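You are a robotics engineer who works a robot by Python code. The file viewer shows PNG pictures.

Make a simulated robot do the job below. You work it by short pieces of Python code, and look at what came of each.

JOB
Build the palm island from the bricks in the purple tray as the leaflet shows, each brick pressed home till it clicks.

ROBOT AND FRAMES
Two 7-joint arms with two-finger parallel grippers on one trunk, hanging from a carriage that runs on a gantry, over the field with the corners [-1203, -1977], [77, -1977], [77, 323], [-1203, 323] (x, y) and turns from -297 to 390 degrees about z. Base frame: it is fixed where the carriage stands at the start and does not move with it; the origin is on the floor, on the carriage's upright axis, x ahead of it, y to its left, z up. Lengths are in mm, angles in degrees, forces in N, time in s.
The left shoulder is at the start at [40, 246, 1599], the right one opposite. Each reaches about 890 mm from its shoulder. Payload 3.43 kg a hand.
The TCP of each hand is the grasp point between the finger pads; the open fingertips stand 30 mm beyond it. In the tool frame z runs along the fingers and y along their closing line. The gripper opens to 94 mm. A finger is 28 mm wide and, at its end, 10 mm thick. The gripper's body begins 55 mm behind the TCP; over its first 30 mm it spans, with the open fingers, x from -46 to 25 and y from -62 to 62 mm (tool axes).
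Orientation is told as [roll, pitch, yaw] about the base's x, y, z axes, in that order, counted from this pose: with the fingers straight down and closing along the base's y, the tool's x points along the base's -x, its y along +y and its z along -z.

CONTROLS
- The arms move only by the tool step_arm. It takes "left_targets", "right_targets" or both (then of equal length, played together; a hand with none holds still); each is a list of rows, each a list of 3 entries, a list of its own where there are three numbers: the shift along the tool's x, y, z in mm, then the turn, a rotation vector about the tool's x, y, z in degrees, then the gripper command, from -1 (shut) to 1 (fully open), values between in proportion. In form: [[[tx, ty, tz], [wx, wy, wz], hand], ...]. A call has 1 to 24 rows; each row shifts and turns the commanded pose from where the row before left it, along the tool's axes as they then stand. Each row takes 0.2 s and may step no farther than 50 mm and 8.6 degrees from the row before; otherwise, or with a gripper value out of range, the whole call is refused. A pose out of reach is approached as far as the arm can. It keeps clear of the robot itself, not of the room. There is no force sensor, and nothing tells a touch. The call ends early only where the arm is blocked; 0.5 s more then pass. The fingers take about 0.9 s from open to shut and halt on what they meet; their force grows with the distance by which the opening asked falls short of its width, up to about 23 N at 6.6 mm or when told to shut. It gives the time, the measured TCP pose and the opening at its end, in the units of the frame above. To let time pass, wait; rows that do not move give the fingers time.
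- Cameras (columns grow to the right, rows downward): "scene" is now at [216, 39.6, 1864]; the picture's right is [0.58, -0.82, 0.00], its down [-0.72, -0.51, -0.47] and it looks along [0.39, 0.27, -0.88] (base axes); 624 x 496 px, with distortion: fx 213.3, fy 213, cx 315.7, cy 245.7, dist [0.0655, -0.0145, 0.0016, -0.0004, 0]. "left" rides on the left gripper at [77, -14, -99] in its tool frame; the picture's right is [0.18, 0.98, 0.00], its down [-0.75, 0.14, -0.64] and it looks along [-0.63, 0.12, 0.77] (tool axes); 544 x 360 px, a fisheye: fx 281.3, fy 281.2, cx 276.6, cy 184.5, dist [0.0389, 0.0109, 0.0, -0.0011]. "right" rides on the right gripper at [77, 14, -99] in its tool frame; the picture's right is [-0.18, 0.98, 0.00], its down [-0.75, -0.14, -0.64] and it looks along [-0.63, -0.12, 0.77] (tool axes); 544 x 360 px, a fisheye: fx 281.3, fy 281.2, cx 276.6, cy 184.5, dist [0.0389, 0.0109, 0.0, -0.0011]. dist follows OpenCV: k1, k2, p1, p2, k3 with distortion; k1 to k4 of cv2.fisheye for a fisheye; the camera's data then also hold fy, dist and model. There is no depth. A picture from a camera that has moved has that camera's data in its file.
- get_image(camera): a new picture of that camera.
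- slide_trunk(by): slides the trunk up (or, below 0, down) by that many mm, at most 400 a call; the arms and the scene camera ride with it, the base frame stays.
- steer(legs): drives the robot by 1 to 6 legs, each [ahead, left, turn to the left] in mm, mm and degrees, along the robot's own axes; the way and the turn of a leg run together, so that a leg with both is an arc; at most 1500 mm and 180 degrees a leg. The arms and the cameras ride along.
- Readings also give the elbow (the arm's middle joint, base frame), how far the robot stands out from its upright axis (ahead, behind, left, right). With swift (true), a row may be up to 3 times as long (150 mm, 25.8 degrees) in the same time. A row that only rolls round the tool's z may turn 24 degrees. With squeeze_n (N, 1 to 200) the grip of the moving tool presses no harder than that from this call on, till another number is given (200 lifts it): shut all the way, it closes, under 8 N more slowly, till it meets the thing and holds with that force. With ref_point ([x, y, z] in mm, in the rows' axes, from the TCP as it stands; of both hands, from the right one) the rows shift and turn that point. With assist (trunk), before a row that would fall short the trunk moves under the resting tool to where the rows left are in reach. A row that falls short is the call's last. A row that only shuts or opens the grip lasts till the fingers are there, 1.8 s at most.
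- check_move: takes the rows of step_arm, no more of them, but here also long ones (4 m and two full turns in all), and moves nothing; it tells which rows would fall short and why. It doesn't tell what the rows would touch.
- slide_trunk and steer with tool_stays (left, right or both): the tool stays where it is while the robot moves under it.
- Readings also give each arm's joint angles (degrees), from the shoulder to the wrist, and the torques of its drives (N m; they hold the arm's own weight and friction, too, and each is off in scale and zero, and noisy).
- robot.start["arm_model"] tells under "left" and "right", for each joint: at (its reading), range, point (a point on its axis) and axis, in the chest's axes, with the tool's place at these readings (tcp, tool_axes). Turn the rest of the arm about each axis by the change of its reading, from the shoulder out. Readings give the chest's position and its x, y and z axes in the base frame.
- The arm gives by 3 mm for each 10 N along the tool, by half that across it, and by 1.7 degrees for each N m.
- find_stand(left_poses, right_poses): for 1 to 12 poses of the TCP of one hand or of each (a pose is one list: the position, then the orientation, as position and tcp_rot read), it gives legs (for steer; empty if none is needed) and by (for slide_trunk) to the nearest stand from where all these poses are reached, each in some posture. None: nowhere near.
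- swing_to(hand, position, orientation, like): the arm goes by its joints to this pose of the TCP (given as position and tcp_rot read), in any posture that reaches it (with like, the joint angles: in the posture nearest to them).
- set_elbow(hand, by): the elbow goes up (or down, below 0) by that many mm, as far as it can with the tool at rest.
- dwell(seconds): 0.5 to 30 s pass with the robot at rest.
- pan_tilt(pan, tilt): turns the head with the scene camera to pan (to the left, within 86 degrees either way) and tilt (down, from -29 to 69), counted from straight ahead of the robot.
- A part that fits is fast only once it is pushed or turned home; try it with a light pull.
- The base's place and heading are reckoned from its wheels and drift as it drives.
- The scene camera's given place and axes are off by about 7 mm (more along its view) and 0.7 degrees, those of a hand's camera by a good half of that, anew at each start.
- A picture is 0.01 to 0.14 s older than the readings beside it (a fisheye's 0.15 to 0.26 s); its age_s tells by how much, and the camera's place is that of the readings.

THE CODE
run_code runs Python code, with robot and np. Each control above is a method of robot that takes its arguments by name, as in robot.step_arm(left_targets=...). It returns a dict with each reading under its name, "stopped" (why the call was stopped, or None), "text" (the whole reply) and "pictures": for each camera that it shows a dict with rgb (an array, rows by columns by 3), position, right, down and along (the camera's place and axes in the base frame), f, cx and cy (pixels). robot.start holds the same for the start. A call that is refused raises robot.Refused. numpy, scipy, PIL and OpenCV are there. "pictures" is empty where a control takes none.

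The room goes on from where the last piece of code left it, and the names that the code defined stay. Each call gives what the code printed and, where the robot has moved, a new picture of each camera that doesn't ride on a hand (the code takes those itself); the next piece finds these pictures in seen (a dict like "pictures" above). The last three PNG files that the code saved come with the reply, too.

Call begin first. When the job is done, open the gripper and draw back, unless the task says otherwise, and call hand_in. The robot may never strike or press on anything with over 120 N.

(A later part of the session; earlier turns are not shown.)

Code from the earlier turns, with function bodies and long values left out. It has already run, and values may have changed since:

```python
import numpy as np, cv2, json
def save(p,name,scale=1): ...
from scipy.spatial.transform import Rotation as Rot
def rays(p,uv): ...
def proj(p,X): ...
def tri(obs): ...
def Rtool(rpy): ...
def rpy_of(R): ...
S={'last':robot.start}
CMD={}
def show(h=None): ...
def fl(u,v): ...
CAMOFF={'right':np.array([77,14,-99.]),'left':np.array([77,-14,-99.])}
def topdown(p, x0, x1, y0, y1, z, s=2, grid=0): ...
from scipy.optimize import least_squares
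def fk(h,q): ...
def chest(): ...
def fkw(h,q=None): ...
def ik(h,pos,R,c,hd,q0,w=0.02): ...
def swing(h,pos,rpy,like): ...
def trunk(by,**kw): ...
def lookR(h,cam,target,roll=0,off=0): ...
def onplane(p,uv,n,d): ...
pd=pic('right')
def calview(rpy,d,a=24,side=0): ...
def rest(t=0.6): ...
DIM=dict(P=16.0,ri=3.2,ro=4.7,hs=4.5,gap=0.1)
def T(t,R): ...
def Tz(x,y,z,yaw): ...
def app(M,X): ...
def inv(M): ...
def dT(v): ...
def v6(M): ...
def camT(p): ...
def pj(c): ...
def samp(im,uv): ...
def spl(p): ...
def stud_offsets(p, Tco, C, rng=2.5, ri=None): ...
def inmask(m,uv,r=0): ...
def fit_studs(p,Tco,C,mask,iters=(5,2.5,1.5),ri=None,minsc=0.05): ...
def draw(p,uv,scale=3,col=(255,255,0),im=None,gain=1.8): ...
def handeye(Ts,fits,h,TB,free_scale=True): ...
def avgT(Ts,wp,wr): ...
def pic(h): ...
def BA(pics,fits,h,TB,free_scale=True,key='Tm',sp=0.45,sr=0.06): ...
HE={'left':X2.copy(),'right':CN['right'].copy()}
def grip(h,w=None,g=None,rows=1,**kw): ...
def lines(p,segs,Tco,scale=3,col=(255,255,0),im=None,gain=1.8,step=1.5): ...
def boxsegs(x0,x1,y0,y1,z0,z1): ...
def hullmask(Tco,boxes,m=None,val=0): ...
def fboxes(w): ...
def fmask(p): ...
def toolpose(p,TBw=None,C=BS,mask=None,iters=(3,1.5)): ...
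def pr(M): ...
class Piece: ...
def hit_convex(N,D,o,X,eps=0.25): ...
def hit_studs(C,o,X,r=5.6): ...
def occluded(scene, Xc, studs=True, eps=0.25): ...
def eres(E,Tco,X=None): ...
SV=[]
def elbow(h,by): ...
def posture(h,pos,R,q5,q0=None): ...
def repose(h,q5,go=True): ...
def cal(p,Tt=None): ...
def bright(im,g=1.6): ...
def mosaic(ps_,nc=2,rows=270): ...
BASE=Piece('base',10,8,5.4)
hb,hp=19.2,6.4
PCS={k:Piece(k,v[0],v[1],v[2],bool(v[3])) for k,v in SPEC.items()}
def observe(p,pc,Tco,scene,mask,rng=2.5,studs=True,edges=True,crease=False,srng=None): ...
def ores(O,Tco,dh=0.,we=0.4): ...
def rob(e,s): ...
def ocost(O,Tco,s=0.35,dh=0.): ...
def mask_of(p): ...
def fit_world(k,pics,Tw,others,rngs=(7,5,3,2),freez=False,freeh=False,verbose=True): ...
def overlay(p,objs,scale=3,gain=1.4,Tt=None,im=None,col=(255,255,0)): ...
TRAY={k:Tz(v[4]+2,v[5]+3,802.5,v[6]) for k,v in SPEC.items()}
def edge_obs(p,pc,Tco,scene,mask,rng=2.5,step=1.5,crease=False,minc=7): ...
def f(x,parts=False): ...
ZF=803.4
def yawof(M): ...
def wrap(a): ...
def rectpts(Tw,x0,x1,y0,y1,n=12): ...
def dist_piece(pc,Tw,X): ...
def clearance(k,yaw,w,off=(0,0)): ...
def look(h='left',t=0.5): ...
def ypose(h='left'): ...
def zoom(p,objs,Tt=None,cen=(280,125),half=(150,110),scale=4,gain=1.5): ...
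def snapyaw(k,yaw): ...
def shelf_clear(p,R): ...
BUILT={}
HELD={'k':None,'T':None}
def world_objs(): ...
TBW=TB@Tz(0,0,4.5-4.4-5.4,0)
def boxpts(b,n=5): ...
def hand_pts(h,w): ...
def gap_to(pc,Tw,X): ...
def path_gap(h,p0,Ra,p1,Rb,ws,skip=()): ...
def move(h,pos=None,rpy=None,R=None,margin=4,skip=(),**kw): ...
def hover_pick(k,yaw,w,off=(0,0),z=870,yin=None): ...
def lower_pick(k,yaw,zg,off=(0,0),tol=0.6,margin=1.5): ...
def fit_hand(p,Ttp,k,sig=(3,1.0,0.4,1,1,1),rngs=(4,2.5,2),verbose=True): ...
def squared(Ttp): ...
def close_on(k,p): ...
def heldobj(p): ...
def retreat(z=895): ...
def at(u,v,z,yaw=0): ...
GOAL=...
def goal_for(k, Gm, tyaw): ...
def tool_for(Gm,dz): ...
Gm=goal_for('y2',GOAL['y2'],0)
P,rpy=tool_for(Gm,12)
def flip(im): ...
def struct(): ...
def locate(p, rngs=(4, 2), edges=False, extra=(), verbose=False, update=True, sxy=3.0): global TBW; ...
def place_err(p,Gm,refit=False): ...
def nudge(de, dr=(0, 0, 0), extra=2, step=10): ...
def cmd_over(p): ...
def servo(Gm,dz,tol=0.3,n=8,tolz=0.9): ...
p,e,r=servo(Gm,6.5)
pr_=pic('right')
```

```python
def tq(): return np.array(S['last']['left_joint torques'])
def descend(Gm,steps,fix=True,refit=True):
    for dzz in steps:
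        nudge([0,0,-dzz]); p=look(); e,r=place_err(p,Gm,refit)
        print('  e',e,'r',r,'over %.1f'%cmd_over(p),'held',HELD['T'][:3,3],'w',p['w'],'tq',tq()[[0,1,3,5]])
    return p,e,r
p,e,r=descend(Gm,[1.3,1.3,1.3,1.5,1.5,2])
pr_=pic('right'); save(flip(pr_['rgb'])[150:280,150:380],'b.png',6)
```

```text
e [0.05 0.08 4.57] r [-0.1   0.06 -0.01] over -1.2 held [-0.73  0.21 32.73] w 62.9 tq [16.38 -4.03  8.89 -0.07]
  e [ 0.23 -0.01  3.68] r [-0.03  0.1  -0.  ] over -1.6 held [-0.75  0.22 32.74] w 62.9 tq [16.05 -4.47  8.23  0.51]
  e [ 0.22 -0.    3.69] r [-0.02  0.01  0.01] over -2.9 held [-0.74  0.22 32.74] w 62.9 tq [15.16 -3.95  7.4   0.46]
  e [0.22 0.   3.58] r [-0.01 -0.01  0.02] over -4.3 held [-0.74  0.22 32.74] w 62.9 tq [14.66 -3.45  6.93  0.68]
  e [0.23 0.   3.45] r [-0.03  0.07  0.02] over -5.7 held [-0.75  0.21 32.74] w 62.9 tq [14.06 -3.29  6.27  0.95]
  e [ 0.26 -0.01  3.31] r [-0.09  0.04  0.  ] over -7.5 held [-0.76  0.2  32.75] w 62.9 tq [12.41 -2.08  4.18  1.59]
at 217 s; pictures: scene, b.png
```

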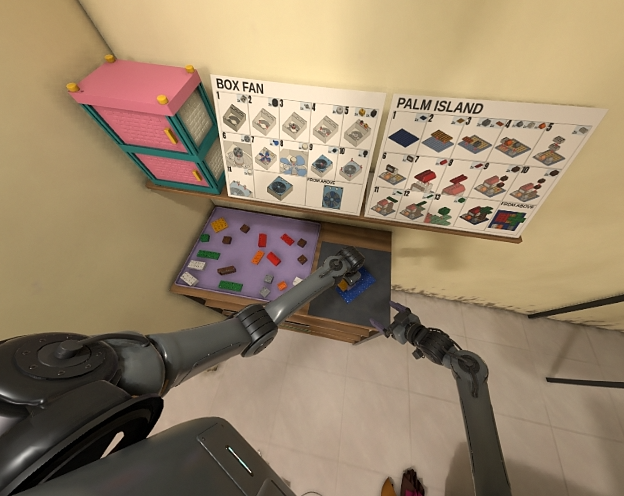

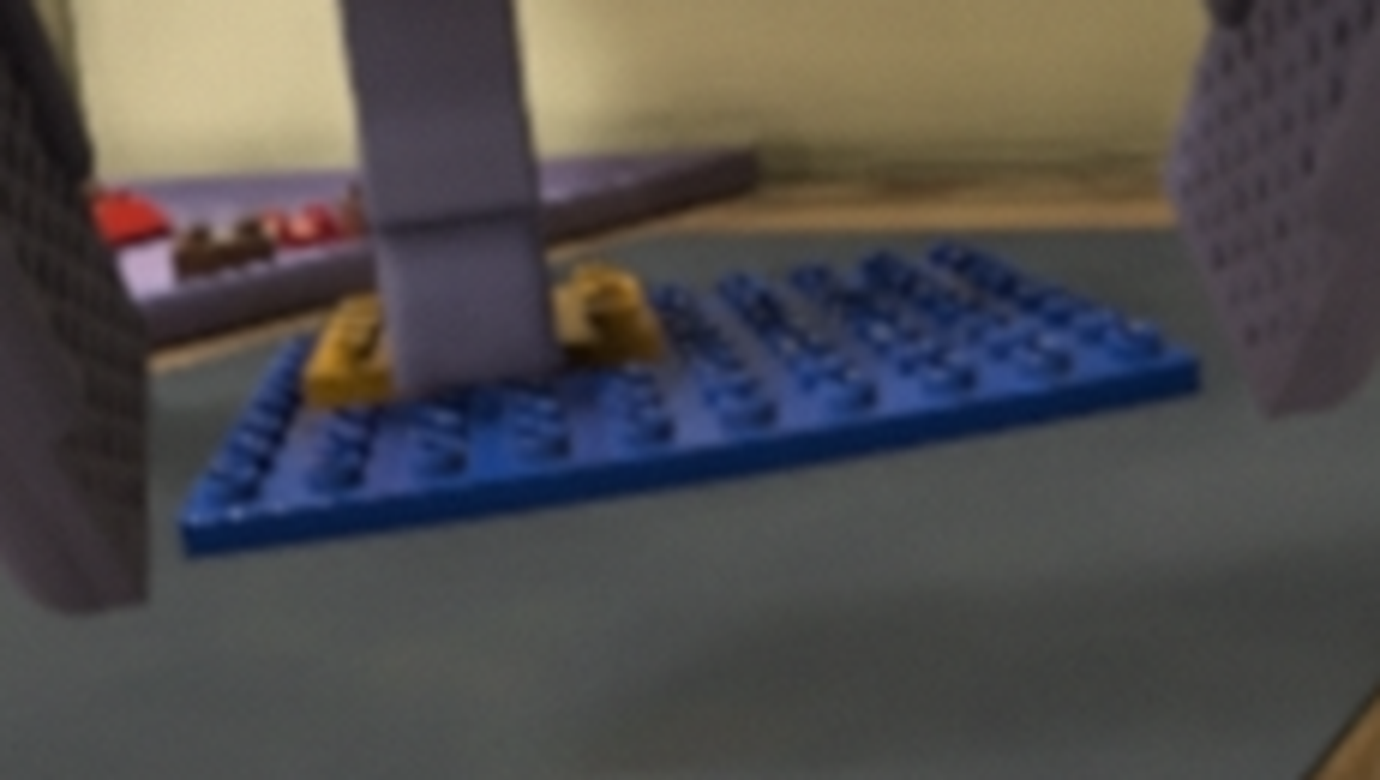

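```python
def jac(h='left'):
    q=np.array(S['last'][h+'_joint angles'],float); t,R,_=fkw(h,q); tip=t+R[:,2]*30; J=[]
    for i in range(7):
        dq=np.zeros(7);dq[i]=0.05; t2,R2,_=fkw(h,q+dq); J.append((t2+R2[:,2]*30-tip)/np.radians(.05)/1000)
    return np.array(J)
TQ0=np.array([16.38,-4.03,0,8.89,-0.08,-0.07,0]); 
def force():
    W=1/np.array([.3,.3,.3,.3,.08,.08,1]); d=tq()-TQ0
    if TQ0[2]==0: W[2]=0
    F=np.linalg.lstsq(jac()*W[:,None],d*W,rcond=None)[0]; return TBW[:3,:3].T@F   # force by the hand on the work, base-plate axes
print(force(),tq())
def push(Gm,steps,refit=True,lat=0.12):
    for dzz in steps:
        F=force(); nudge([-lat*F[0],-lat*F[1],-dzz]); p=look(); e,r=place_err(p,Gm,refit)
        print('  e',e,'r',r,'over %.1f'%cmd_over(p),'held',HELD['T'][:3,3],'w',p['w'],'F',force())
    return p,e,r
p,e,r=push(Gm,[0,2,2,2,2,2])
pr_=pic('right'); save(flip(pr_['rgb'])[150:280,150:380],'b.png',6)
```

```text
[  7.55   1.56 -18.45] [12.41 -2.08 -0.13  4.18  0.1   1.59 -0.03]
  e [ 0.25 -0.01  3.26] r [-0.11  0.05 -0.01] over -7.5 held [-0.75  0.2  32.75] w 62.9 F [  6.75   0.99 -17.74]
  e [ 0.25 -0.01  3.11] r [-0.13 -0.01  0.01] over -9.3 held [-0.76  0.2  32.75] w 62.9 F [  6.1    0.39 -19.46]
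  e [ 0.28 -0.04  2.98] r [-0.15 -0.01 -0.03] over -11.2 held [-0.77  0.19 32.74] w 62.9 F [  5.83   1.53 -23.29]
  e [ 0.35 -0.05  2.9 ] r [-0.17 -0.1  -0.08] over -13.1 held [-0.8   0.19 32.73] w 62.9 F [  5.39   1.09 -27.16]
  e [ 0.75 -0.03  2.24] r [ 0.05 -0.42 -0.01] over -14.4 held [-1.09  0.18 32.67] w 63.1 F [  6.7    0.94 -30.67]
  e [0.87 0.01 2.12] r [ 0.25 -0.67  0.06] over -16.2 held [-1.16  0.21 32.62] w 62.8 F [  7.27   0.04 -33.79]
at 224 s; pictures: scene, b.png
```

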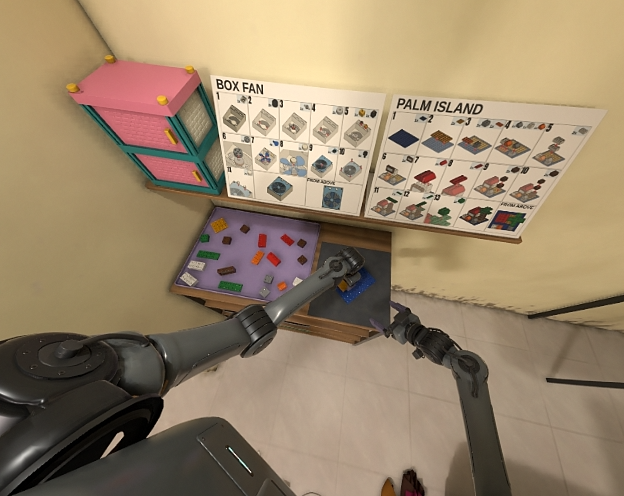

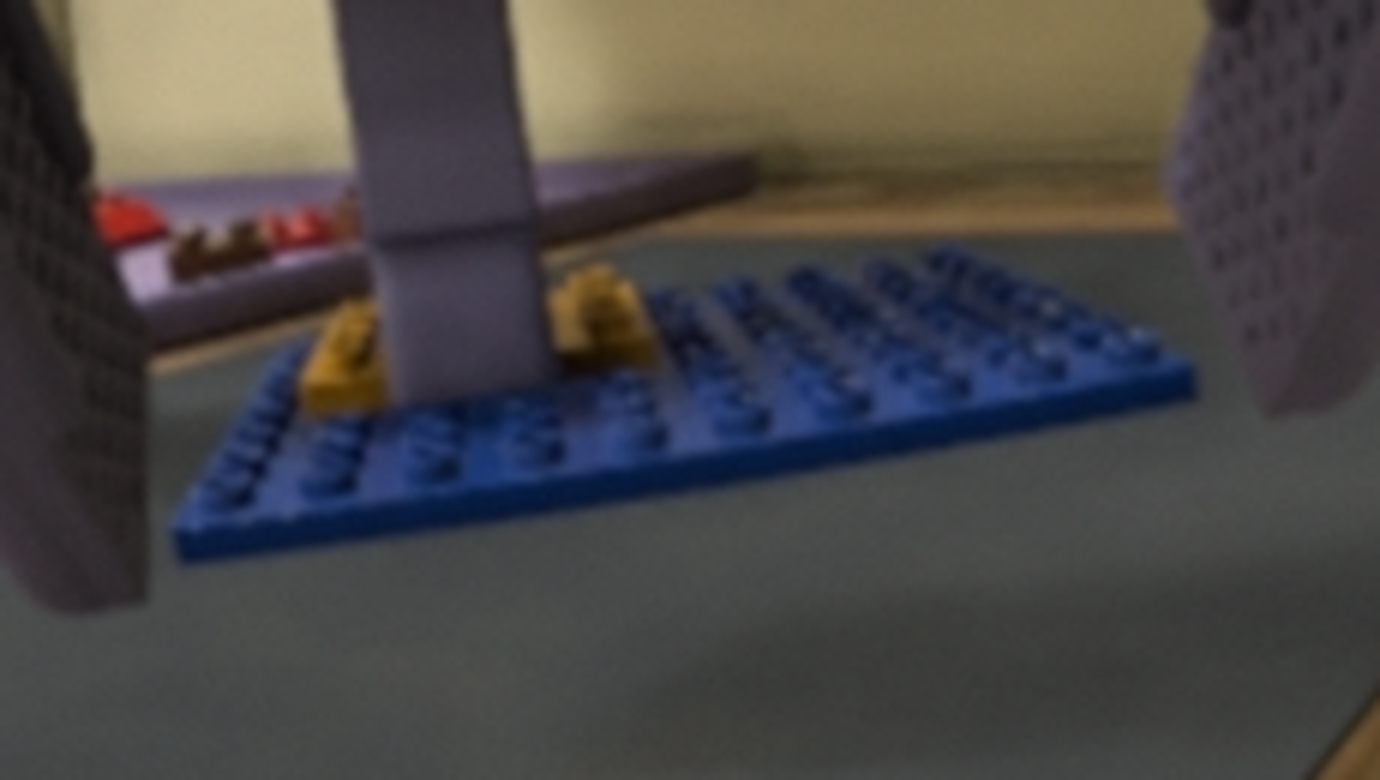

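```python
def unload(p,keep=0.3):
    # bring the command back to where the hand really is
    CM=CMD['left'][0]; tgt=p['Tv'][:3,3]+[0,0,-keep]
    move('left',tgt,step=4,extra=2,quiet=True,margin=None,check=False)
def fit_built(k,pics,M0,sig=(2,2,3,2,2,2),rngs=(4,2.5,2),edges=False,verbose=True):
    pc=PCS[k]; d=np.zeros(6)
    for rng in rngs:
        obs=[]
        for p in pics:
            Tc=inv(p['Tb']@HE[p['hand']]); Tco=Tc@M0@dT(d); sc=[(q,Tc@M) for q,M in struct() if q is not pc]+[(pc,Tco)]
            obs.append((observe(p,pc,Tco,sc,mask_of(p),rng,edges=edges,srng=rng*.75),Tc))
        s=least_squares(lambda d:np.concatenate([ocost(O,Tc@M0@dT(d),max(.35,rng/5)) for O,Tc in obs]+[d/np.array(sig)]),d); d=s.x
    sd=np.sqrt(np.diag(np.linalg.inv(s.jac.T@s.jac))); a=np.concatenate([ores(O,Tc@M0@dT(d))[0] for O,Tc in obs])
    if verbose: print(k,'offset',d,'sd',sd,'studs',len(a)//2,'%.2f'%(np.median(np.abs(a)) if len(a) else 9))
    return d
unload(p); p=look(); print(place_err(p,Gm),force()); fit_hand(p,HELD['T'],'y2',sig=(2,1,2,2,2,1))
grip('left',74,rows=2); HELD['k']=None; PEND=('y2',Gm)
move('left',CMD['left'][0]+[0,0,18],step=8,extra=2,margin=None); p=look(); locate(p,extra=[(PCS['y2'],Gm)],verbose=True)
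fit_built('y2',[p],Gm@Tz(0,0,2.5,0)); fit_built('y2',[p],Gm,sig=(.05,.05,5,2,2,.05))
pr_=pic('right'); save(flip(pr_['rgb'])[150:280,150:380],'b.png',6)
save(zoom(p,[(BASE,TBW),(PCS['y2'],TBW@Gm)],half=(200,120),scale=3),'a.png')
```

```text
(array([0.89, 0.  , 1.91]), array([-0.11, -0.54, -0.04])) [-0.27  0.09 -0.53]
in hand [-0.6   0.19 31.85] turn [ 0.04  0.47 -0.01] moved [ 0.56 -0.02 -0.77] studs 14 0.12 edges 79 0.67
left [587.2, 117.7, 861.0] [-0.3, 0.1, -41.9] w 74.0 q [19.5, -4.8, -13.1, 65.0, -4.0, -85.1, 0.6] t 228.5 stopped None
locate n 23 rms 0.10 d [ 0.29  0.29 -0.46  0.   -0.01  0.12] sd [0.09 0.08 0.16 0.06]
y2 offset [-0.11  0.08  0.72  0.36  0.35 -0.08] sd [0.11 0.28 0.41 0.45 0.48 0.18] studs 16 0.10
y2 offset [-0.02 -0.    3.08  0.31  0.04  0.  ] sd [0.04 0.05 0.16 0.31 0.3  0.05] studs 16 0.08
at 229 s; pictures: scene, b.png, a.png
```

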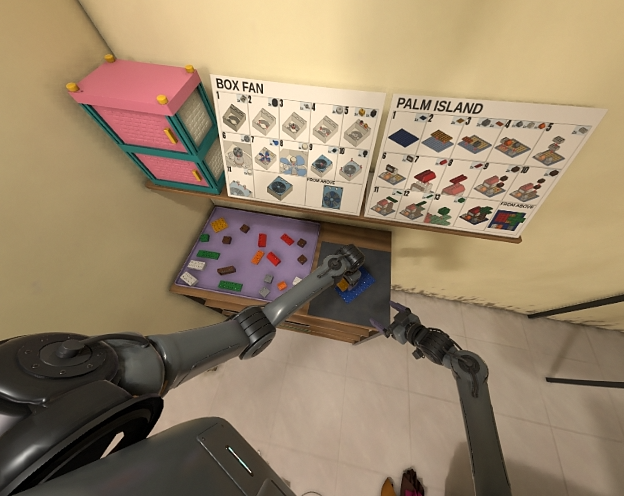

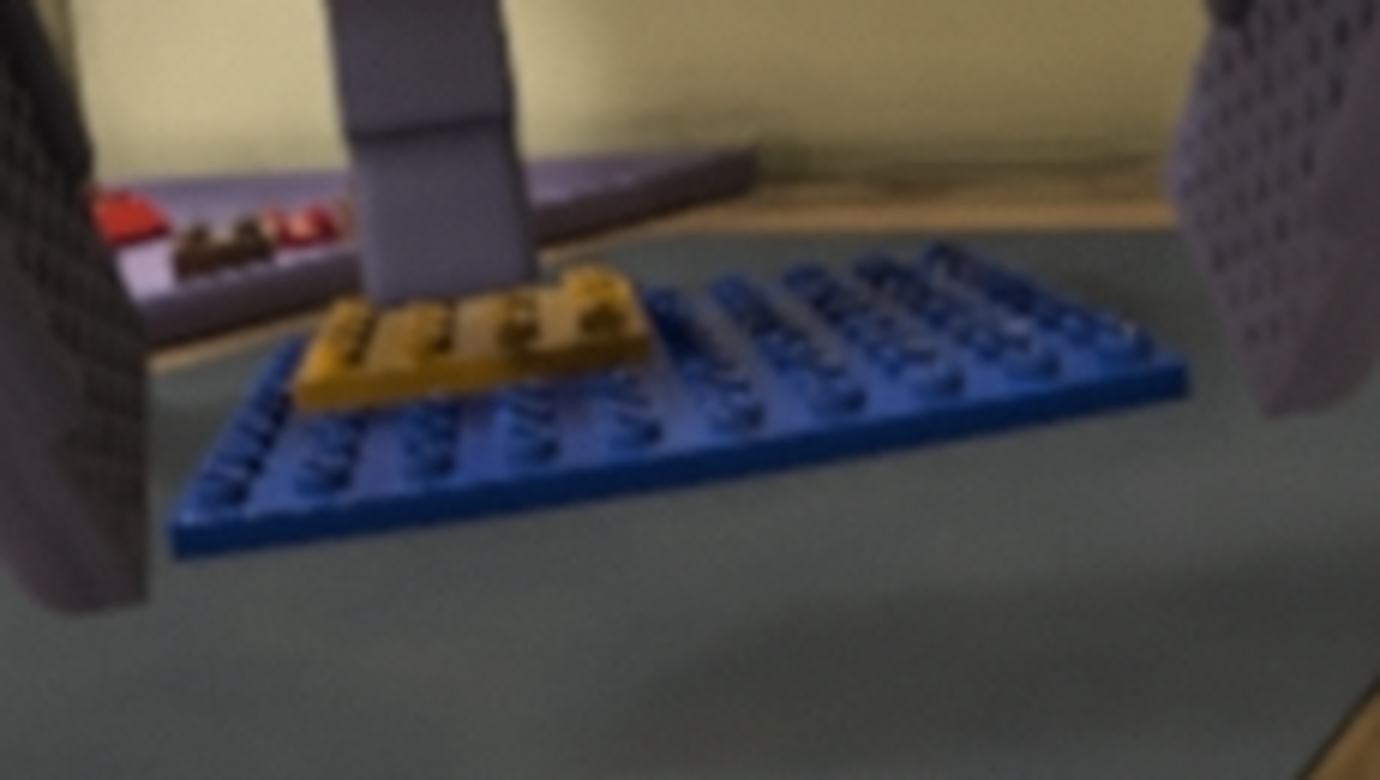

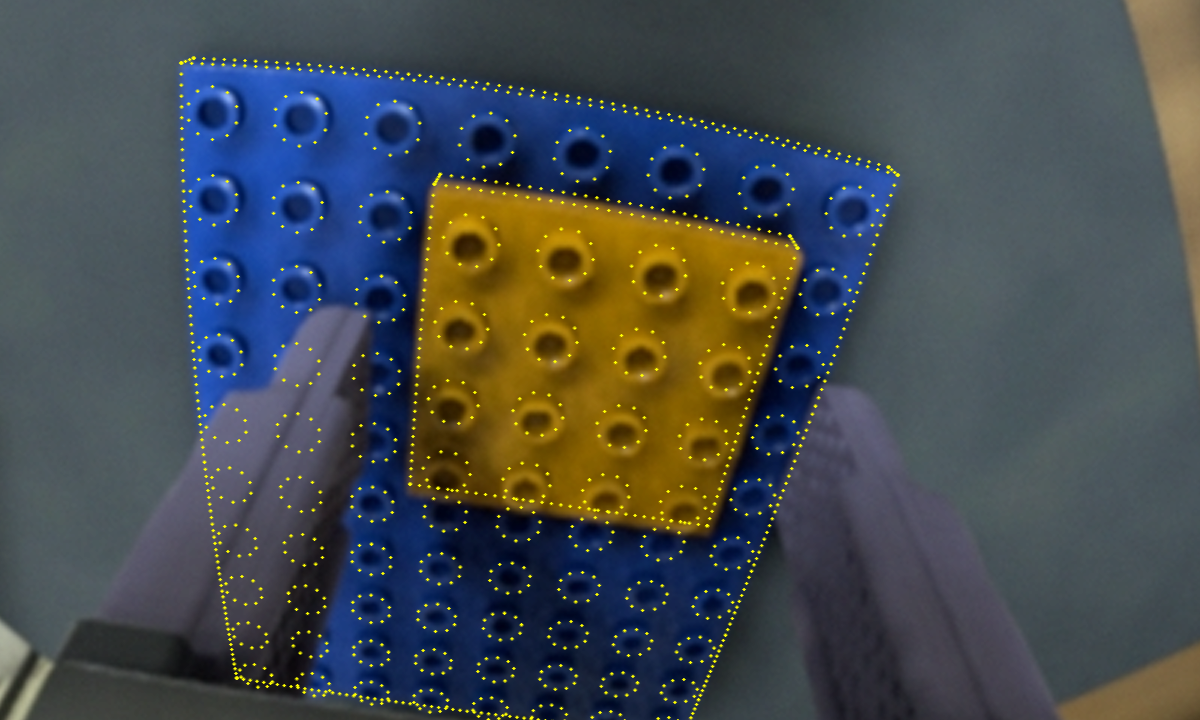

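```python
TIP=30.35
def fore_dir():
    P=fkw('left')[2]; d=P[5]-P[3]; d[2]=0; return TBW[:3,:3].T@(d/np.linalg.norm(d))
def tip_err(p,k,Gm,off=(0,0)):
    Tb=locate(p,extra=[(PCS[k],Gm)] if k not in BUILT else ()); tip=app(Tb,[0,0,TIP]); return tip-app(Gm,[off[0],off[1],PCS[k].h+4.4])
def press(k,Gm,tyaw=None,off=(0,0),w=6,Fmax=60,dz=3,up=8,stop=0.45):
    global TQ0
    yaw=ypose() if tyaw is None else yawof(TBW)+tyaw
    t=app(TBW@Gm,[off[0],off[1],PCS[k].h+4.4+TIP])
    if abs(S['last']['left_gripper_width']-w)>2: grip('left',w,rows=1)
    move('left',[t[0],t[1],max(CMD['left'][0][2],t[2]+6)],[0,0,yaw],quiet=True)
    move('left',t+[0,0,6],extra=2,quiet=True,margin=None); p=look(); e=tip_err(p,k,Gm,off)
    nudge([-e[0],-e[1],4.8-e[2]]); p=look(); e=tip_err(p,k,Gm,off); TQ0=tq(); print('  tip',e); F=np.zeros(3); fd=fore_dir(); log=[]
    for it in range(16):
        ff=0.25*dz*(F[2]<-3); nudge([-.1*F[0]-ff*fd[0],-.1*F[1]-ff*fd[1],-dz],step=3); p=look(); e=tip_err(p,k,Gm,off); F=force()
        print('  tip',e,'over %.1f'%cmd_over(p),'F',F,'n',p['n']); log.append((e[2],-F[2]))
        if -F[2]>Fmax or cmd_over(p)<-29 or (stop is not None and e[2]<stop and -F[2]>30): break
    unload(p,-0.5); p=look(); e=tip_err(p,k,Gm,off); print('  unloaded tip',e,force())
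    move('left',CMD['left'][0]+[0,0,up],step=8,quiet=True,margin=None)
    return log
log=press('y2',Gm)
grip('left',80); p=look(); locate(p,extra=[(PCS['y2'],Gm)],verbose=True); fit_built('y2',[p],Gm,sig=(.05,.05,5,2,2,.05))
pr_=pic('right'); save(flip(pr_['rgb'])[150:280,150:380],'b.png',6)
```

```text
tip [-0.36 -0.    4.5 ]
  tip [-0.56  0.03  3.02] over -1.6 F [ 1.56  0.01 -3.56] n 25
  tip [-0.53  0.04  2.88] over -4.5 F [ 3.3  -0.31 -9.64] n 25
  tip [-0.55  0.05  2.91] over -7.5 F [  5.2    1.11 -17.02] n 25
  tip [-0.54  0.05  2.91] over -10.5 F [  5.57   1.12 -23.25] n 25
  tip [-0.53  0.03  2.77] over -13.4 F [  5.91   1.3  -29.43] n 25
  tip [-0.59  0.04  2.67] over -16.3 F [  6.24   1.65 -35.67] n 25
  tip [-0.63  0.01  0.01] over -16.6 F [  3.01  -0.2  -34.74] n 25
  unloaded tip [-2.41 -0.28  0.91] [ 0.14  0.32 -0.11]
locate n 28 rms 0.08 d [ 0.23  0.23  0.83 -0.    0.01 -0.03] sd [0.09 0.07 0.13 0.05]
y2 offset [-0.01 -0.    0.04 -0.24 -0.17  0.  ] sd [0.04 0.05 0.15 0.31 0.3  0.05] studs 16 0.07
at 248 s; pictures: scene, b.png
```

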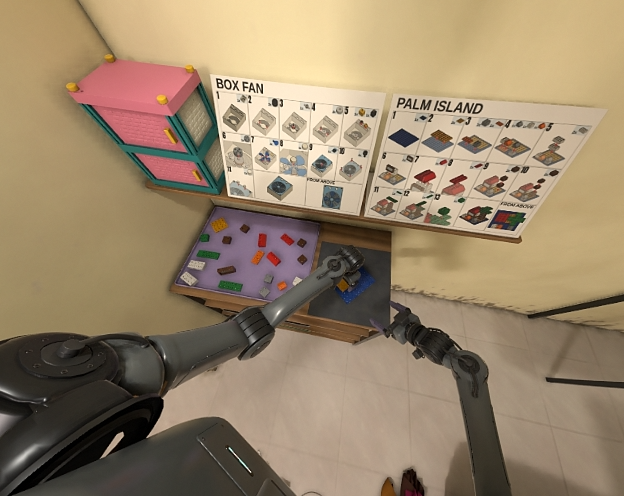

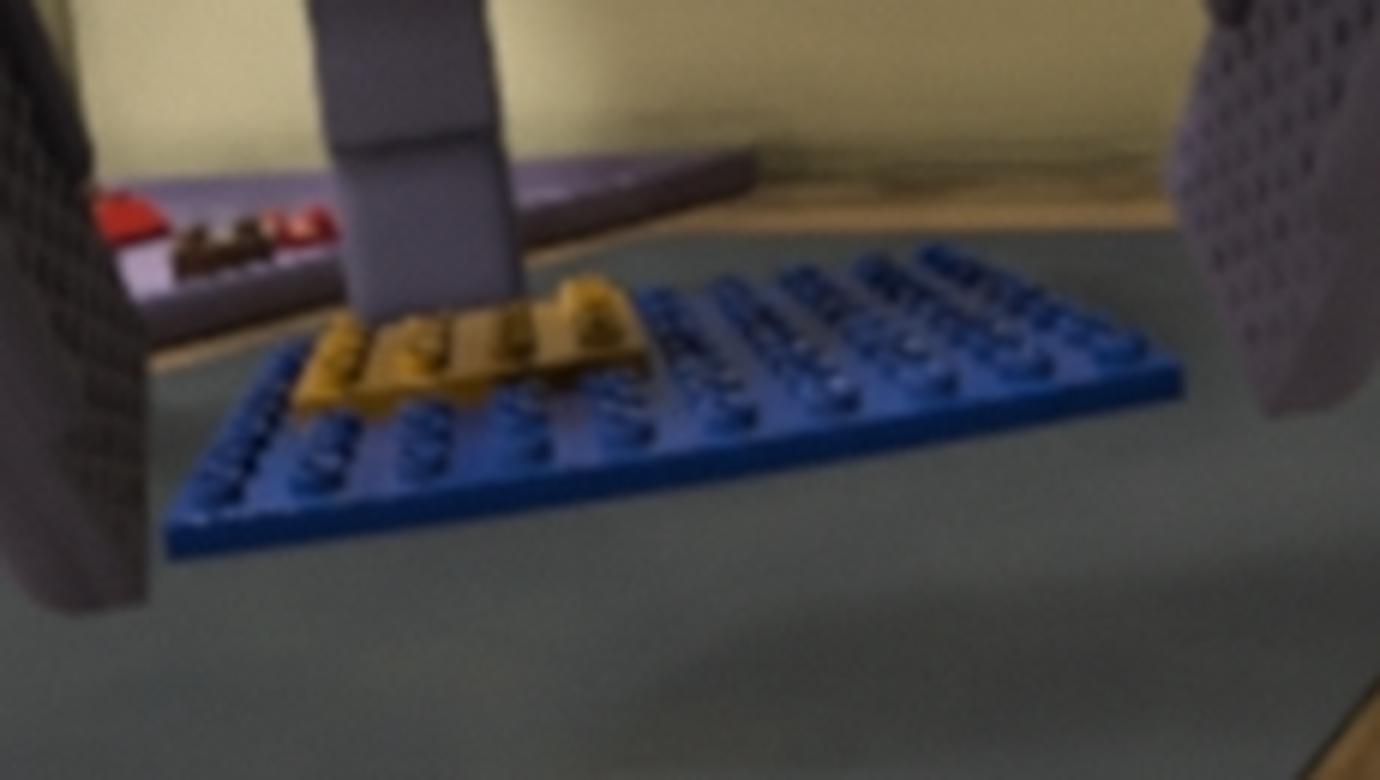

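```python
BUILT['y2']=Gm.copy()
print(onplane(pd,[fl(1005,380),fl(1015,470)],[1,0,0],885))
move('left',[585,117,900],quiet=True); move('left',[560,400,920],[0,0,0],g=1,quiet=True)
move('left',[600,560,960],[0,-50,15],extra=2); pw1=look()
move('left',[600,680,960],[0,-50,15],extra=2); pw2=look()
save(np.vstack([flip(bright(pw1['rgb'])),flip(bright(pw2['rgb']))]),'a.png',2)
```

```text
[[ 885.   -306.62 1101.04]
 [ 885.   -307.28 1011.08]]
left [600.6, 561.6, 959.9] [-0.3, -50.1, 15.4] w 94.2 q [-18.4, -9.9, 38.5, 113.8, -3.5, -43.2, 5.8] t 252.6 stopped None
left [599.3, 678.5, 960.7] [-0.4, -50.0, 15.2] w 94.2 q [-18.6, 1.2, 54.4, 105.0, -26.6, -39.1, 21.7] t 254.4 stopped None
at 255 s; pictures: scene, a.png
```

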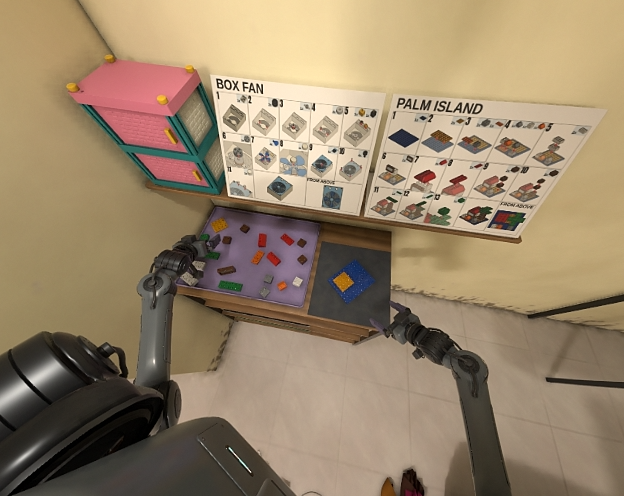

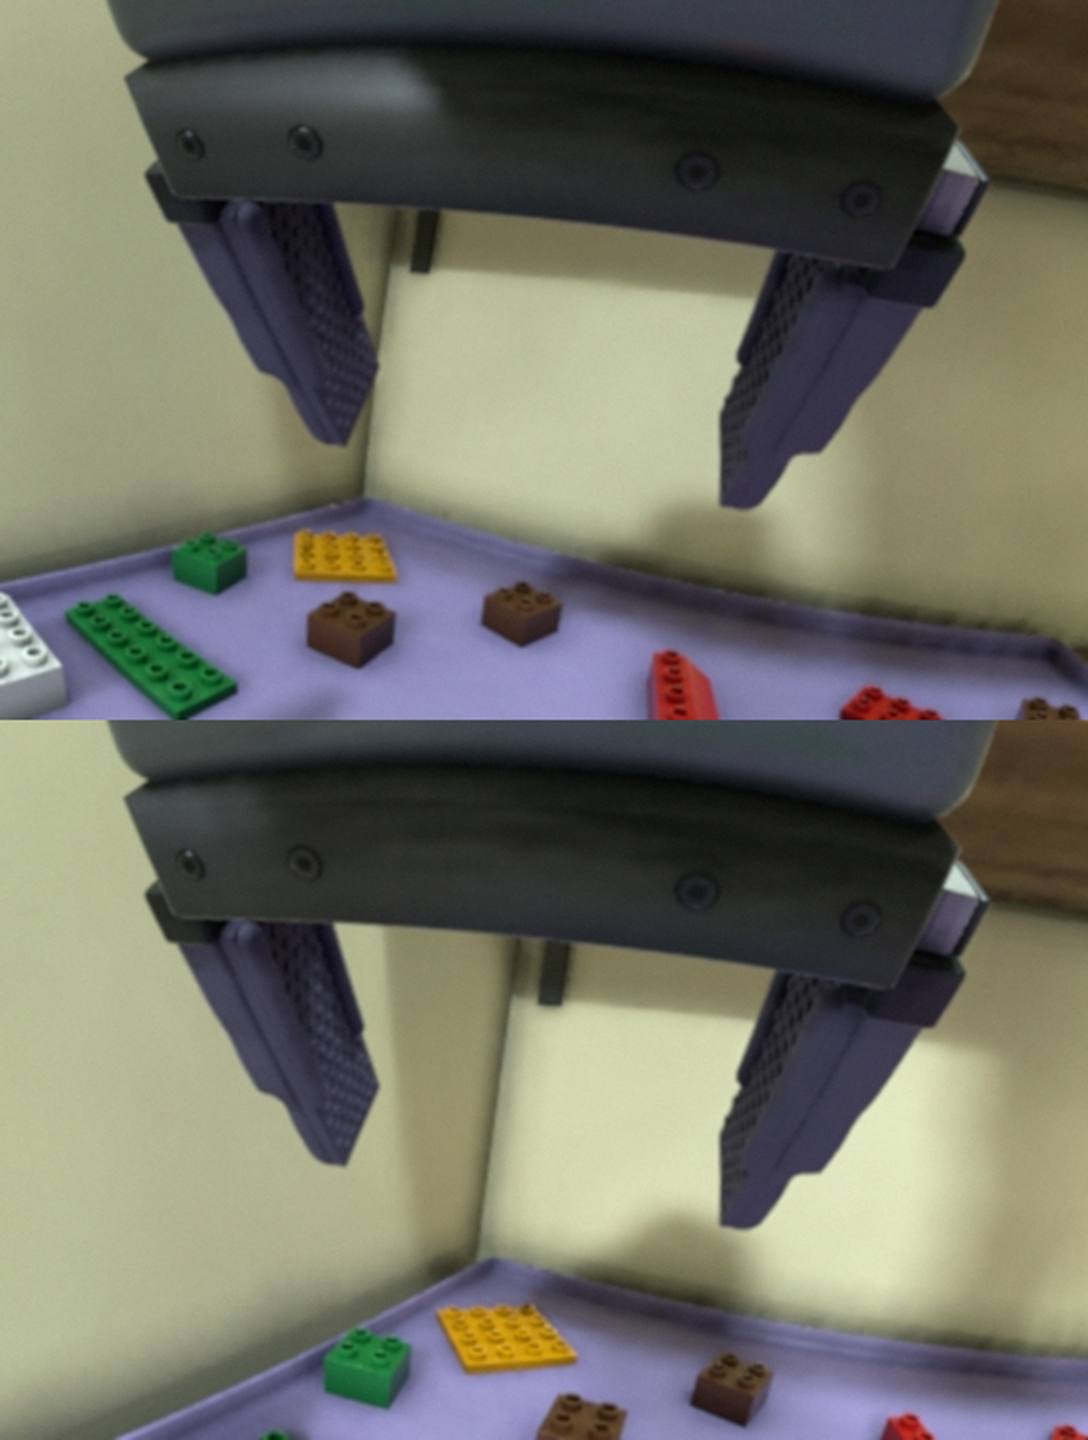

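```python
c1,c2=cal(pw1),cal(pw2)
print('bracket',tri([(c1,fl(421,272)),(c2,fl(551,284))]))
def vline(obs):
    A=np.zeros((2,2));b=np.zeros(2)
    for p,uv in obs:
        d=rays(p,[uv])[0][:2];d/=np.linalg.norm(d);M=np.eye(2)-np.outer(d,d);A+=M;b+=M@p['position'][:2]
    return np.linalg.solve(A,b)
print('corner',vline([(c1,fl(394,215)),(c1,fl(366,480)),(c2,fl(517,225)),(c2,fl(480,530))]))
print('tray corner',tri([(c1,fl(368,497)),(c2,fl(494,540))]))
print('shelf back',onplane(c2,[fl(1087,193),fl(1000,180)],[1,0,0],890))
move('left',[600,680,1000],[0,-78,15],extra=2); pw3=look()
move('left',[600,580,1000],[0,-78,15],extra=2); pw4=look()
save(np.vstack([flip(bright(pw3['rgb'])),flip(bright(pw4['rgb']))]),'a.png',2)
```

```text
bracket (array([ 886.1 ,  786.79, 1010.57]), [0.33884407547456474, 0.3388440754747512])
corner [880.56 817.94]
tray corner (array([853.98, 791.86, 817.97]), [1.7259903072010419, 1.7259903072007696])
shelf back [[ 890.    385.74 1125.19]
 [ 890.    459.51 1123.23]]
left [599.8, 680.2, 999.2] [1.2, -78.2, 13.6] w 94.2 q [-19.8, -6.3, 54.9, 103.0, -16.8, -5.1, 11.0] t 256.2 stopped None
left [601.8, 579.9, 1000.5] [1.0, -77.9, 13.8] w 94.2 q [-28.4, -4.4, 29.8, 110.4, 8.5, -7.3, 11.1] t 258.6 stopped None
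at 259 s; pictures: scene, a.png
```

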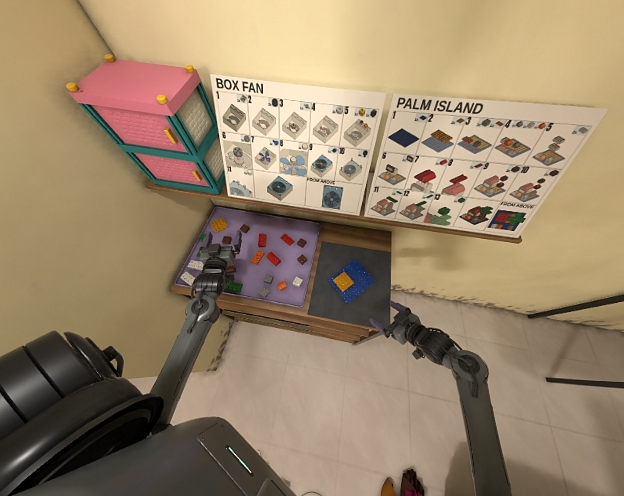

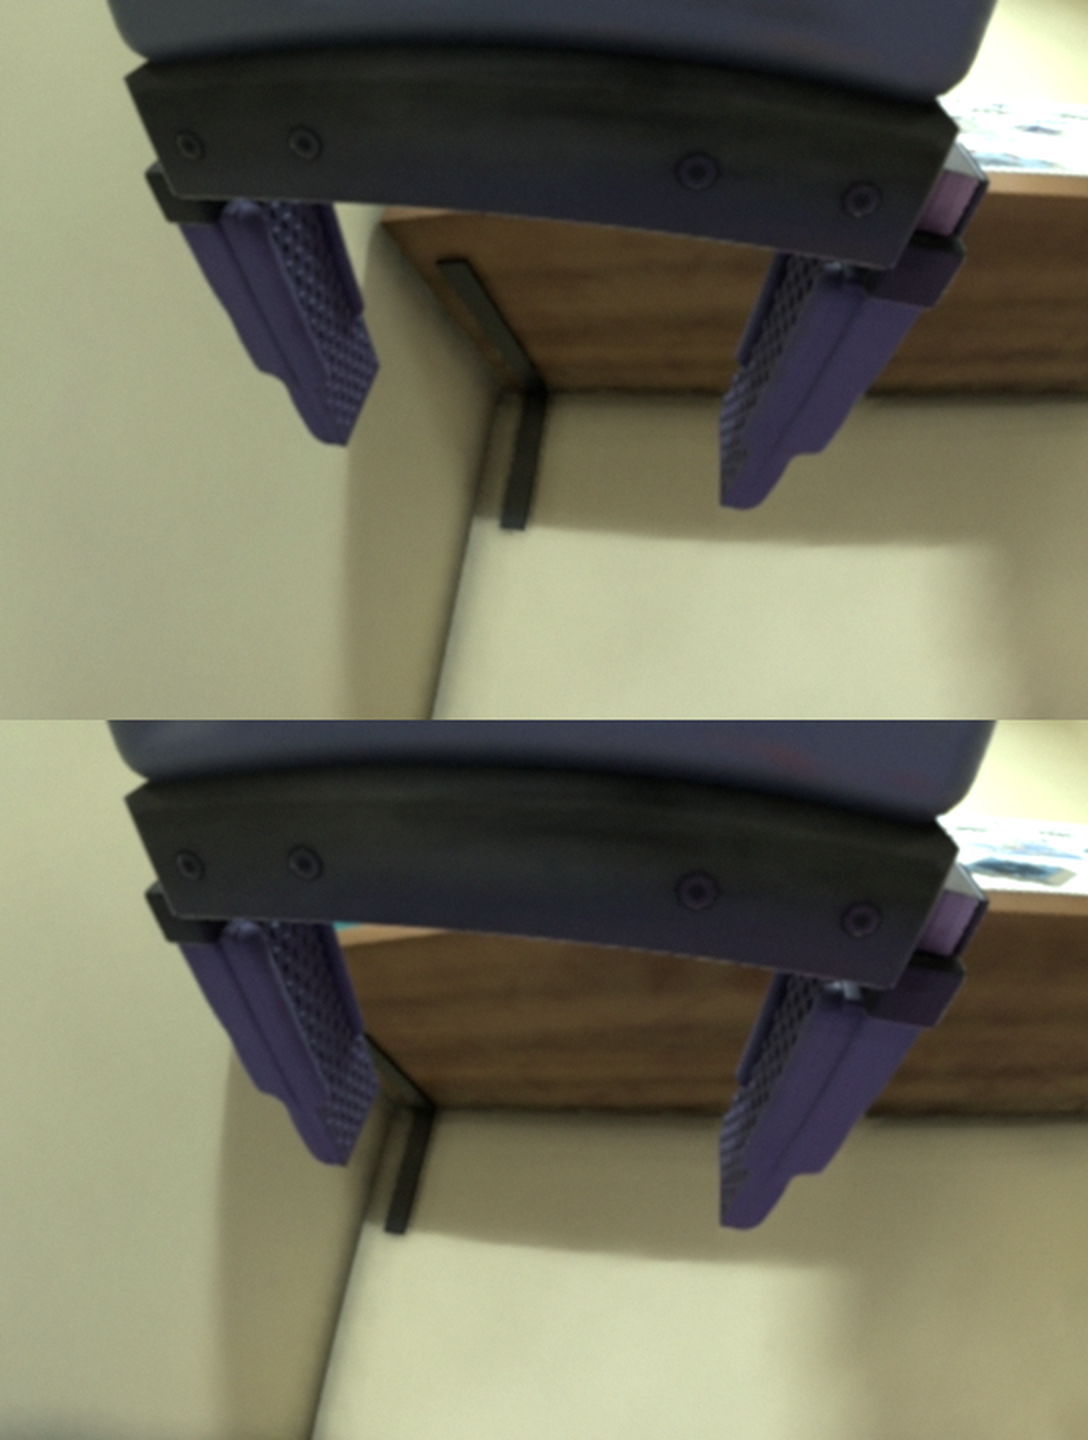

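```python
c3,c4=cal(pw3),cal(pw4)
print('bracket',tri([(c1,fl(421,272)),(c2,fl(551,284)),(c3,fl(513,529)),(c4,fl(396,514))]))
print('corner',vline([(c1,fl(394,215)),(c1,fl(366,480)),(c2,fl(517,225)),(c2,fl(480,530)),(c3,fl(474,520)),(c3,fl(435,710)),(c4,fl(363,500)),(c4,fl(313,710))]))
print('back underside',onplane(c3,[fl(600,396),fl(1000,400)],[1,0,0],888),onplane(c4,[fl(600,392),fl(1000,398)],[1,0,0],888))
print('front lower',onplane(c3,[fl(383,222),fl(1040,196)],[0,0,1],1122),onplane(c4,[fl(360,224),fl(1040,192)],[0,0,1],1122))
print('bracket front',onplane(c3,[fl(437,261),fl(468,260)],[0,0,1],1119))
print('table corner',tri([(cal(SV[3]),((1517-762)/1.4,80/1.4)),(cal(SV[4]),(637/1.4,(458-378)/1.4))]))
print('tray corner',tri([(cal(SV[3]),((1500-762)/1.4,122/1.4)),(cal(SV[4]),(601/1.4,(495-378)/1.4))]))
```

```text
bracket (array([ 887.23,  788.11, 1010.61]), [0.6408294433715336, 0.8711568539450699, 0.7498378963824255, 0.5829788488251381])
corner [879.4  817.67]
back underside [[ 888.    737.97 1120.27]
 [ 888.    429.31 1119.77]] [[ 888.    637.47 1124.26]
 [ 888.    329.2  1121.82]]
front lower [[ 678.71  811.52 1122.  ]
 [ 679.55  494.96 1122.  ]] [[ 678.13  724.49 1122.  ]
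 [ 677.36  396.5  1122.  ]]
bracket front [[ 711.26  793.4  1119.  ]
 [ 712.33  774.7  1119.  ]]
table corner (array([426.59, 825.25, 791.17]), [1.1577073560054545, 1.1577073560054083])
tray corner (array([456.35, 800.16, 815.32]), [0.2770245078464566, 0.2770245078465764])
at 259 s; pictures: none, as the robot has not moved
```

```python
SHX=676.; WALL=818.
move('left',[560,500,960],[0,-20,10],quiet=True)
move('left',[560,200,930],[0,0,0],quiet=True)
move('right',[440,-70,960],[0,-62,55],extra=2,quiet=True)
move('left',[570,120,905],[0,0,-35],g=44/47-1,extra=2); rest(); pl1=pic('left'); po1=pic('right')
move('left',[570,120,905],[0,0,-125],extra=2); rest(); pl2=pic('left'); po2=pic('right')
def handview(po,pl_,ax,s=4):
    # rectify onto the tool's plane through its axis; ax=0: x-z plane, 1: y-z plane
    a=np.arange(-130,130,1/s); z=np.arange(-240,40,1/s); A_,Z=np.meshgrid(a,z); X=np.zeros(A_.shape+(3,)); X[...,ax]=A_; X[...,2]=Z
    uv=proj(cal(po),app(pl_['Ta'],X.reshape(-1,3))).reshape(*A_.shape,2).astype(np.float32)
    im=bright(cv2.remap(po['rgb'],uv[...,0],uv[...,1],cv2.INTER_CUBIC),1.5).copy()
    for v in range(-120,121,20): cv2.line(im,(int((v+130)*s),0),(int((v+130)*s),im.shape[0]),(255,255,0),1); cv2.putText(im,str(v),(int((v+130)*s)+2,14),0,.45,(255,0,0),1)
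    for v in range(-220,41,40): cv2.putText(im,str(v),(2,int((v+240)*s)),0,.45,(255,0,0),1)
    print('camera in tool frame',app(inv(pl_['Ta']),po['position']))
    return im
save(np.hstack([handview(po1,pl1,0,3),handview(po2,pl2,1,3)]),'a.png')
```

```text
left [569.2, 121.8, 905.0] [0.1, 0.2, -35.4] w 43.8 q [16.4, -4.6, -10.4, 76.5, -22.8, -93.9, 23.4] t 266.2 stopped None
left [568.4, 120.5, 905.0] [0.2, 0.0, -125.2] w 43.8 q [24.1, -3.3, -6.2, 66.0, -68.0, -90.4, -25.6] t 269.6 stopped None
camera in tool frame [   7.63 -353.57  -34.44]
camera in tool frame [-352.85   -8.71  -34.81]
at 270 s; pictures: scene, a.png
```

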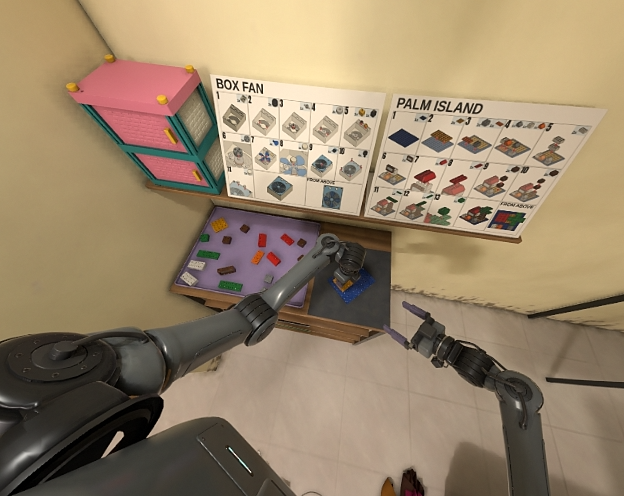

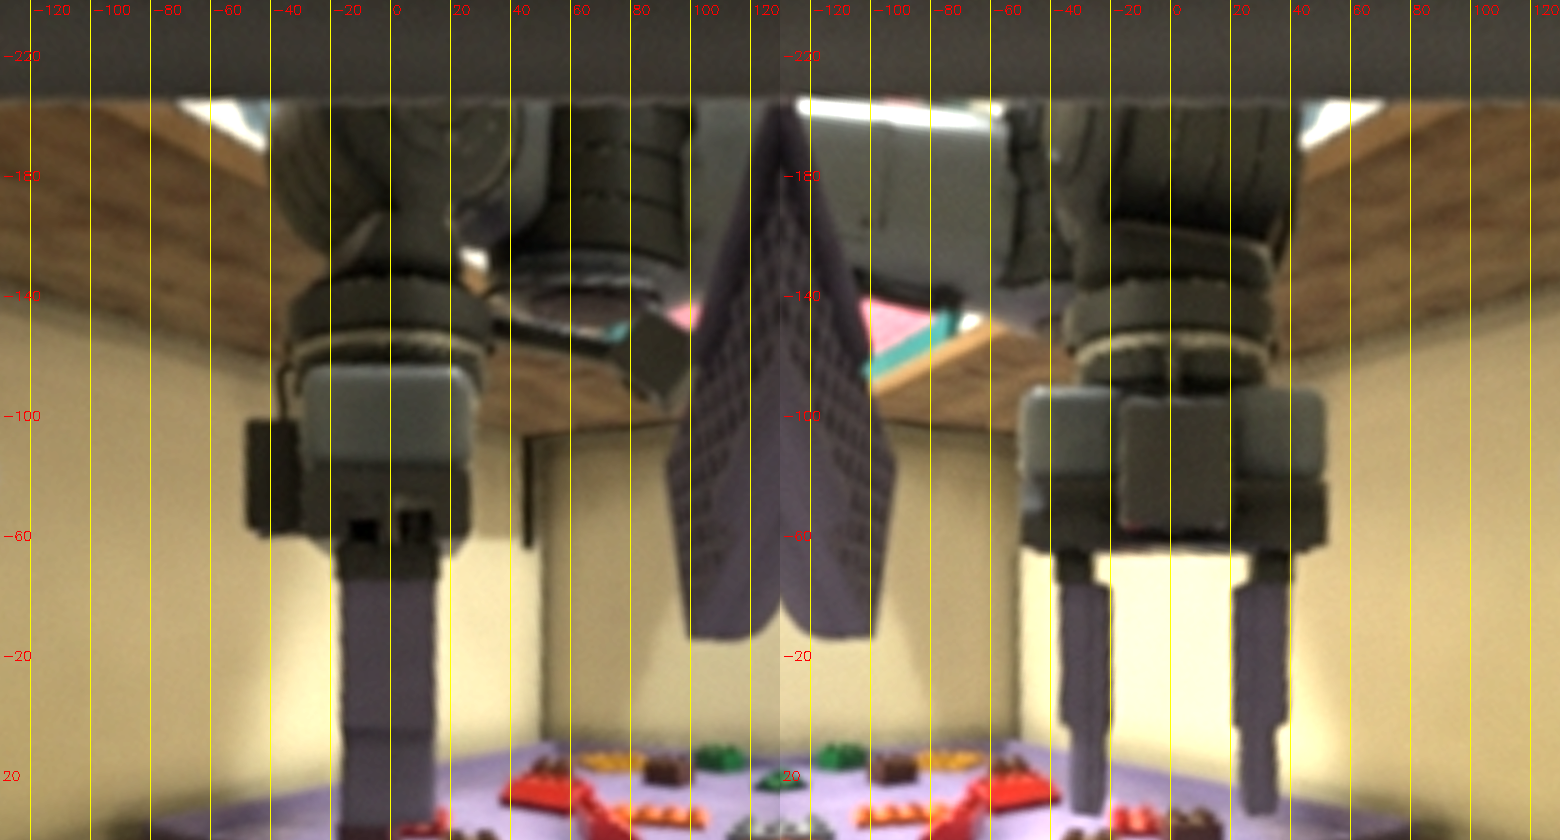

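```python
def hand_pts(h,w):
    a=w/2;B=[]
    for s in(1,-1):
        for b in[(-14,14,a,a+10,0,30),(-15,15,a-2,a+16,-55,0)]: B.append((b[0],b[1],min(s*b[2],s*b[3]),max(s*b[2],s*b[3]),b[4],b[5]))
    yb=max(49,a+15)
    X=np.vstack([boxpts(b) for b in B]+[boxpts((-26,26,-yb,yb,-108,-55),9),boxpts((-47,-25,-18,18,-100,-58)),boxpts((70,106,CAMOFF[h][1]-20,CAMOFF[h][1]+20,-138,-95))])
    if h=='left' and HELD['k']:
        pc=PCS[HELD['k']]; X=np.vstack([X,app(HELD['T'],boxpts((-pc.nx*8,pc.nx*8,-pc.ny*8,pc.ny*8,0,pc.h),9))])
    return X
def wall_clear(p,R,w): return WALL-max(app(T(p,R),hand_pts('left',w))[:,1].max(),(np.array(p)-190*R[:,2])[1]+56)
_move2=move
def move(h,pos=None,rpy=None,R=None,**kw):
    p0,Ra=CMD[h]; p1=p0 if pos is None else np.array(pos,float); Rb=R if R is not None else (Ra if rpy is None else Rtool(rpy))
    if h=='left' and max(p0[1],p1[1])>680:
        rv=Rot.from_matrix(Ra.T@Rb).as_rotvec(); w=max(S['last']['left_gripper_width'],(kw['g']+1)*47 if kw.get('g') is not None else 0)
        c=min(wall_clear(p0+(p1-p0)*t,Ra@Rot.from_rotvec(rv*t).as_matrix(),w) for t in np.linspace(.05,1,12))
        if c<3: raise RuntimeError('wall %.1f'%c)
    return _move2(h,p1,R=Rb,**kw)
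def try_repose(q5=0,h='left'):
    if abs(S['last'][h+'_joint angles'][4]-q5)<10: return
    for dq in (0,-5,5,-10):
        try: repose(h,q5+dq); return
        except robot.Refused as e: print('refused',e)
def park_right(): move('right',[345,-130,chest()[0][2]-440],[0,-45,35],quiet=True)
park_right()
move('left',[570,160,920],[0,0,0],quiet=True); move('left',[600,560,920],[0,0,20],g=76/47-1); try_repose(0)
move('left',[605,700,990],[0,0,43]); try_repose(0)
trunk(-90); show(); print(fkw('left')[2][3:])
```

```text
left [599.9, 560.2, 919.6] [-0.3, 0.1, 19.6] w 76.0 q [5.0, 1.7, 46.3, 94.0, -14.1, -99.1, 11.9] t 277.6 stopped None
like [  3.21   2.85  41.54  94.69  -0.   -98.98   3.  ] err 0.0 elbow [ 254.16  454.29 1084.43] dev [ 0.04  0.02 -0.8 ] [ 0.78  1.15 -0.04]
left [600.4, 559.7, 920.0] [-0.2, 0.0, 19.6] w 76.0 q [4.0, 2.5, 43.4, 94.3, -5.4, -98.9, 6.2] t 278.4 stopped None
left [605.9, 700.5, 986.8] [-0.1, -0.2, 43.2] w 76.0 q [11.3, 13.3, 60.5, 89.4, -11.6, -106.7, 17.6] t 280.2 stopped None
like [   9.22   14.15   56.39   90.16   -0.   -106.99   10.08] err 0.0 elbow [ 307.34  507.32 1104.37] dev [ 0.    0.   -1.92] [0.57 2.01 0.02]
refused it found no way there; nothing moved
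like [  10.07   13.66   58.08   90.12   -5.   -107.02   13.33] err 0.0 elbow [ 310.04  503.58 1104.5 ] dev [ 0.    0.   -1.92] [0.57 2.01 0.02]
refused it found no way there; nothing moved
like [   8.43   14.71   54.7    90.12    5.   -107.02    6.83] err 0.0 elbow [ 305.03  511.32 1104.5 ] dev [ 0.    0.   -1.92] [0.62 2.01 0.02]
refused it found no way there; nothing moved
like [  10.96   13.25   59.77   89.98  -10.   -107.11   16.58] err 0.0 elbow [ 313.15  500.11 1104.89] dev [ 0.    0.   -1.92] [0.57 2.01 0.02]
refused it found no way there; nothing moved
trunk [60.6, 230.2, 1329.9]
left [605.8, 700.3, 898.8] [0.1, -0.3, 43.1] w 76.0 q [11.8, 13.2, 61.4, 89.3, -14.8, -106.7, 19.7] t 281.8 stopped None
right [345.6, -128.6, 892.2] [0.0, -45.3, 35.3] w 94.2 q [-6.0, 39.5, -7.7, 109.8, -60.5, -17.2, 31.8] t 281.8 stopped None
[[ 316.35  498.32 1016.19]
 [ 536.51  671.99 1066.34]
 [ 605.12  701.5  1089.06]
 [ 605.31  701.71 1034.06]]
at 282 s; pictures: scene
```

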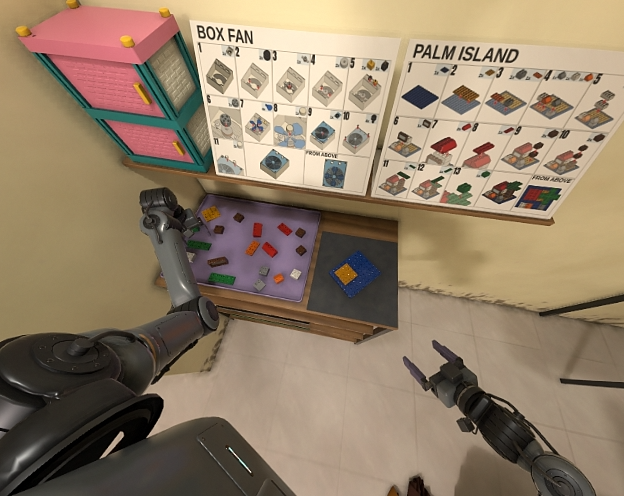

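```python
move('left',[612,705,888],quiet=True); move('left',[640,712,872],quiet=True); move('left',[700,725,872],extra=2)
p=look(); TRAY['y1']=fit_world('y1',[p],TRAY['y1'],TRAY,(8,6,4,3))
trunk(-40,tool_stays='left'); show('left')
move('left',[705,725,868],[0,0,43],quiet=True)
print(wall_clear(np.r_[TRAY['y1'][:2,3],870],Rtool([0,0,43]),76),clearance('y1',43,76))
p=hover_pick('y1',snapyaw('y1',43),76,z=866); print(fkw('left')[2][3:])
save(zoom(p,[(PCS[k],TRAY[k]) for k in TRAY],half=(250,120),scale=3),'a.png')
```

```text
left [697.0, 726.0, 871.4] [0.1, 0.0, 43.1] w 76.0 q [20.8, 27.3, 51.7, 60.4, -11.6, -94.3, 22.7] t 284.0 stopped None
y1   [766.5  743.91 803.4   44.72] dh 0.00 views 1 studs 8 0.10 edges 59 0.28
trunk [60.3, 228.7, 1291.3]
left [698.1, 725.3, 871.9] [0.0, -0.1, 43.1] w 76.0 q [21.8, 27.0, 52.4, 66.1, -12.0, -100.4, 22.3] t 285.9 stopped None
17.597510398257327 ([('gb', 22.2), ('b1', 67.7)], 'x 724..809 y 699..789')
left [768.9, 743.1, 866.4] [-0.1, 0.0, 44.6] w 76.0 q [37.9, 40.4, 39.1, 33.0, -8.0, -85.9, 23.5] t 287.6 stopped None
y1   [764.47 742.96 803.4   44.87] dh 0.00 views 1 studs 16 0.13 edges 148 0.28
[[ 451.02  578.65 1112.35]
 [ 695.54  715.65 1061.5 ]
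 [ 768.22  743.61 1055.93]
 [ 768.25  743.68 1000.93]]
at 288 s; pictures: scene, a.png
```

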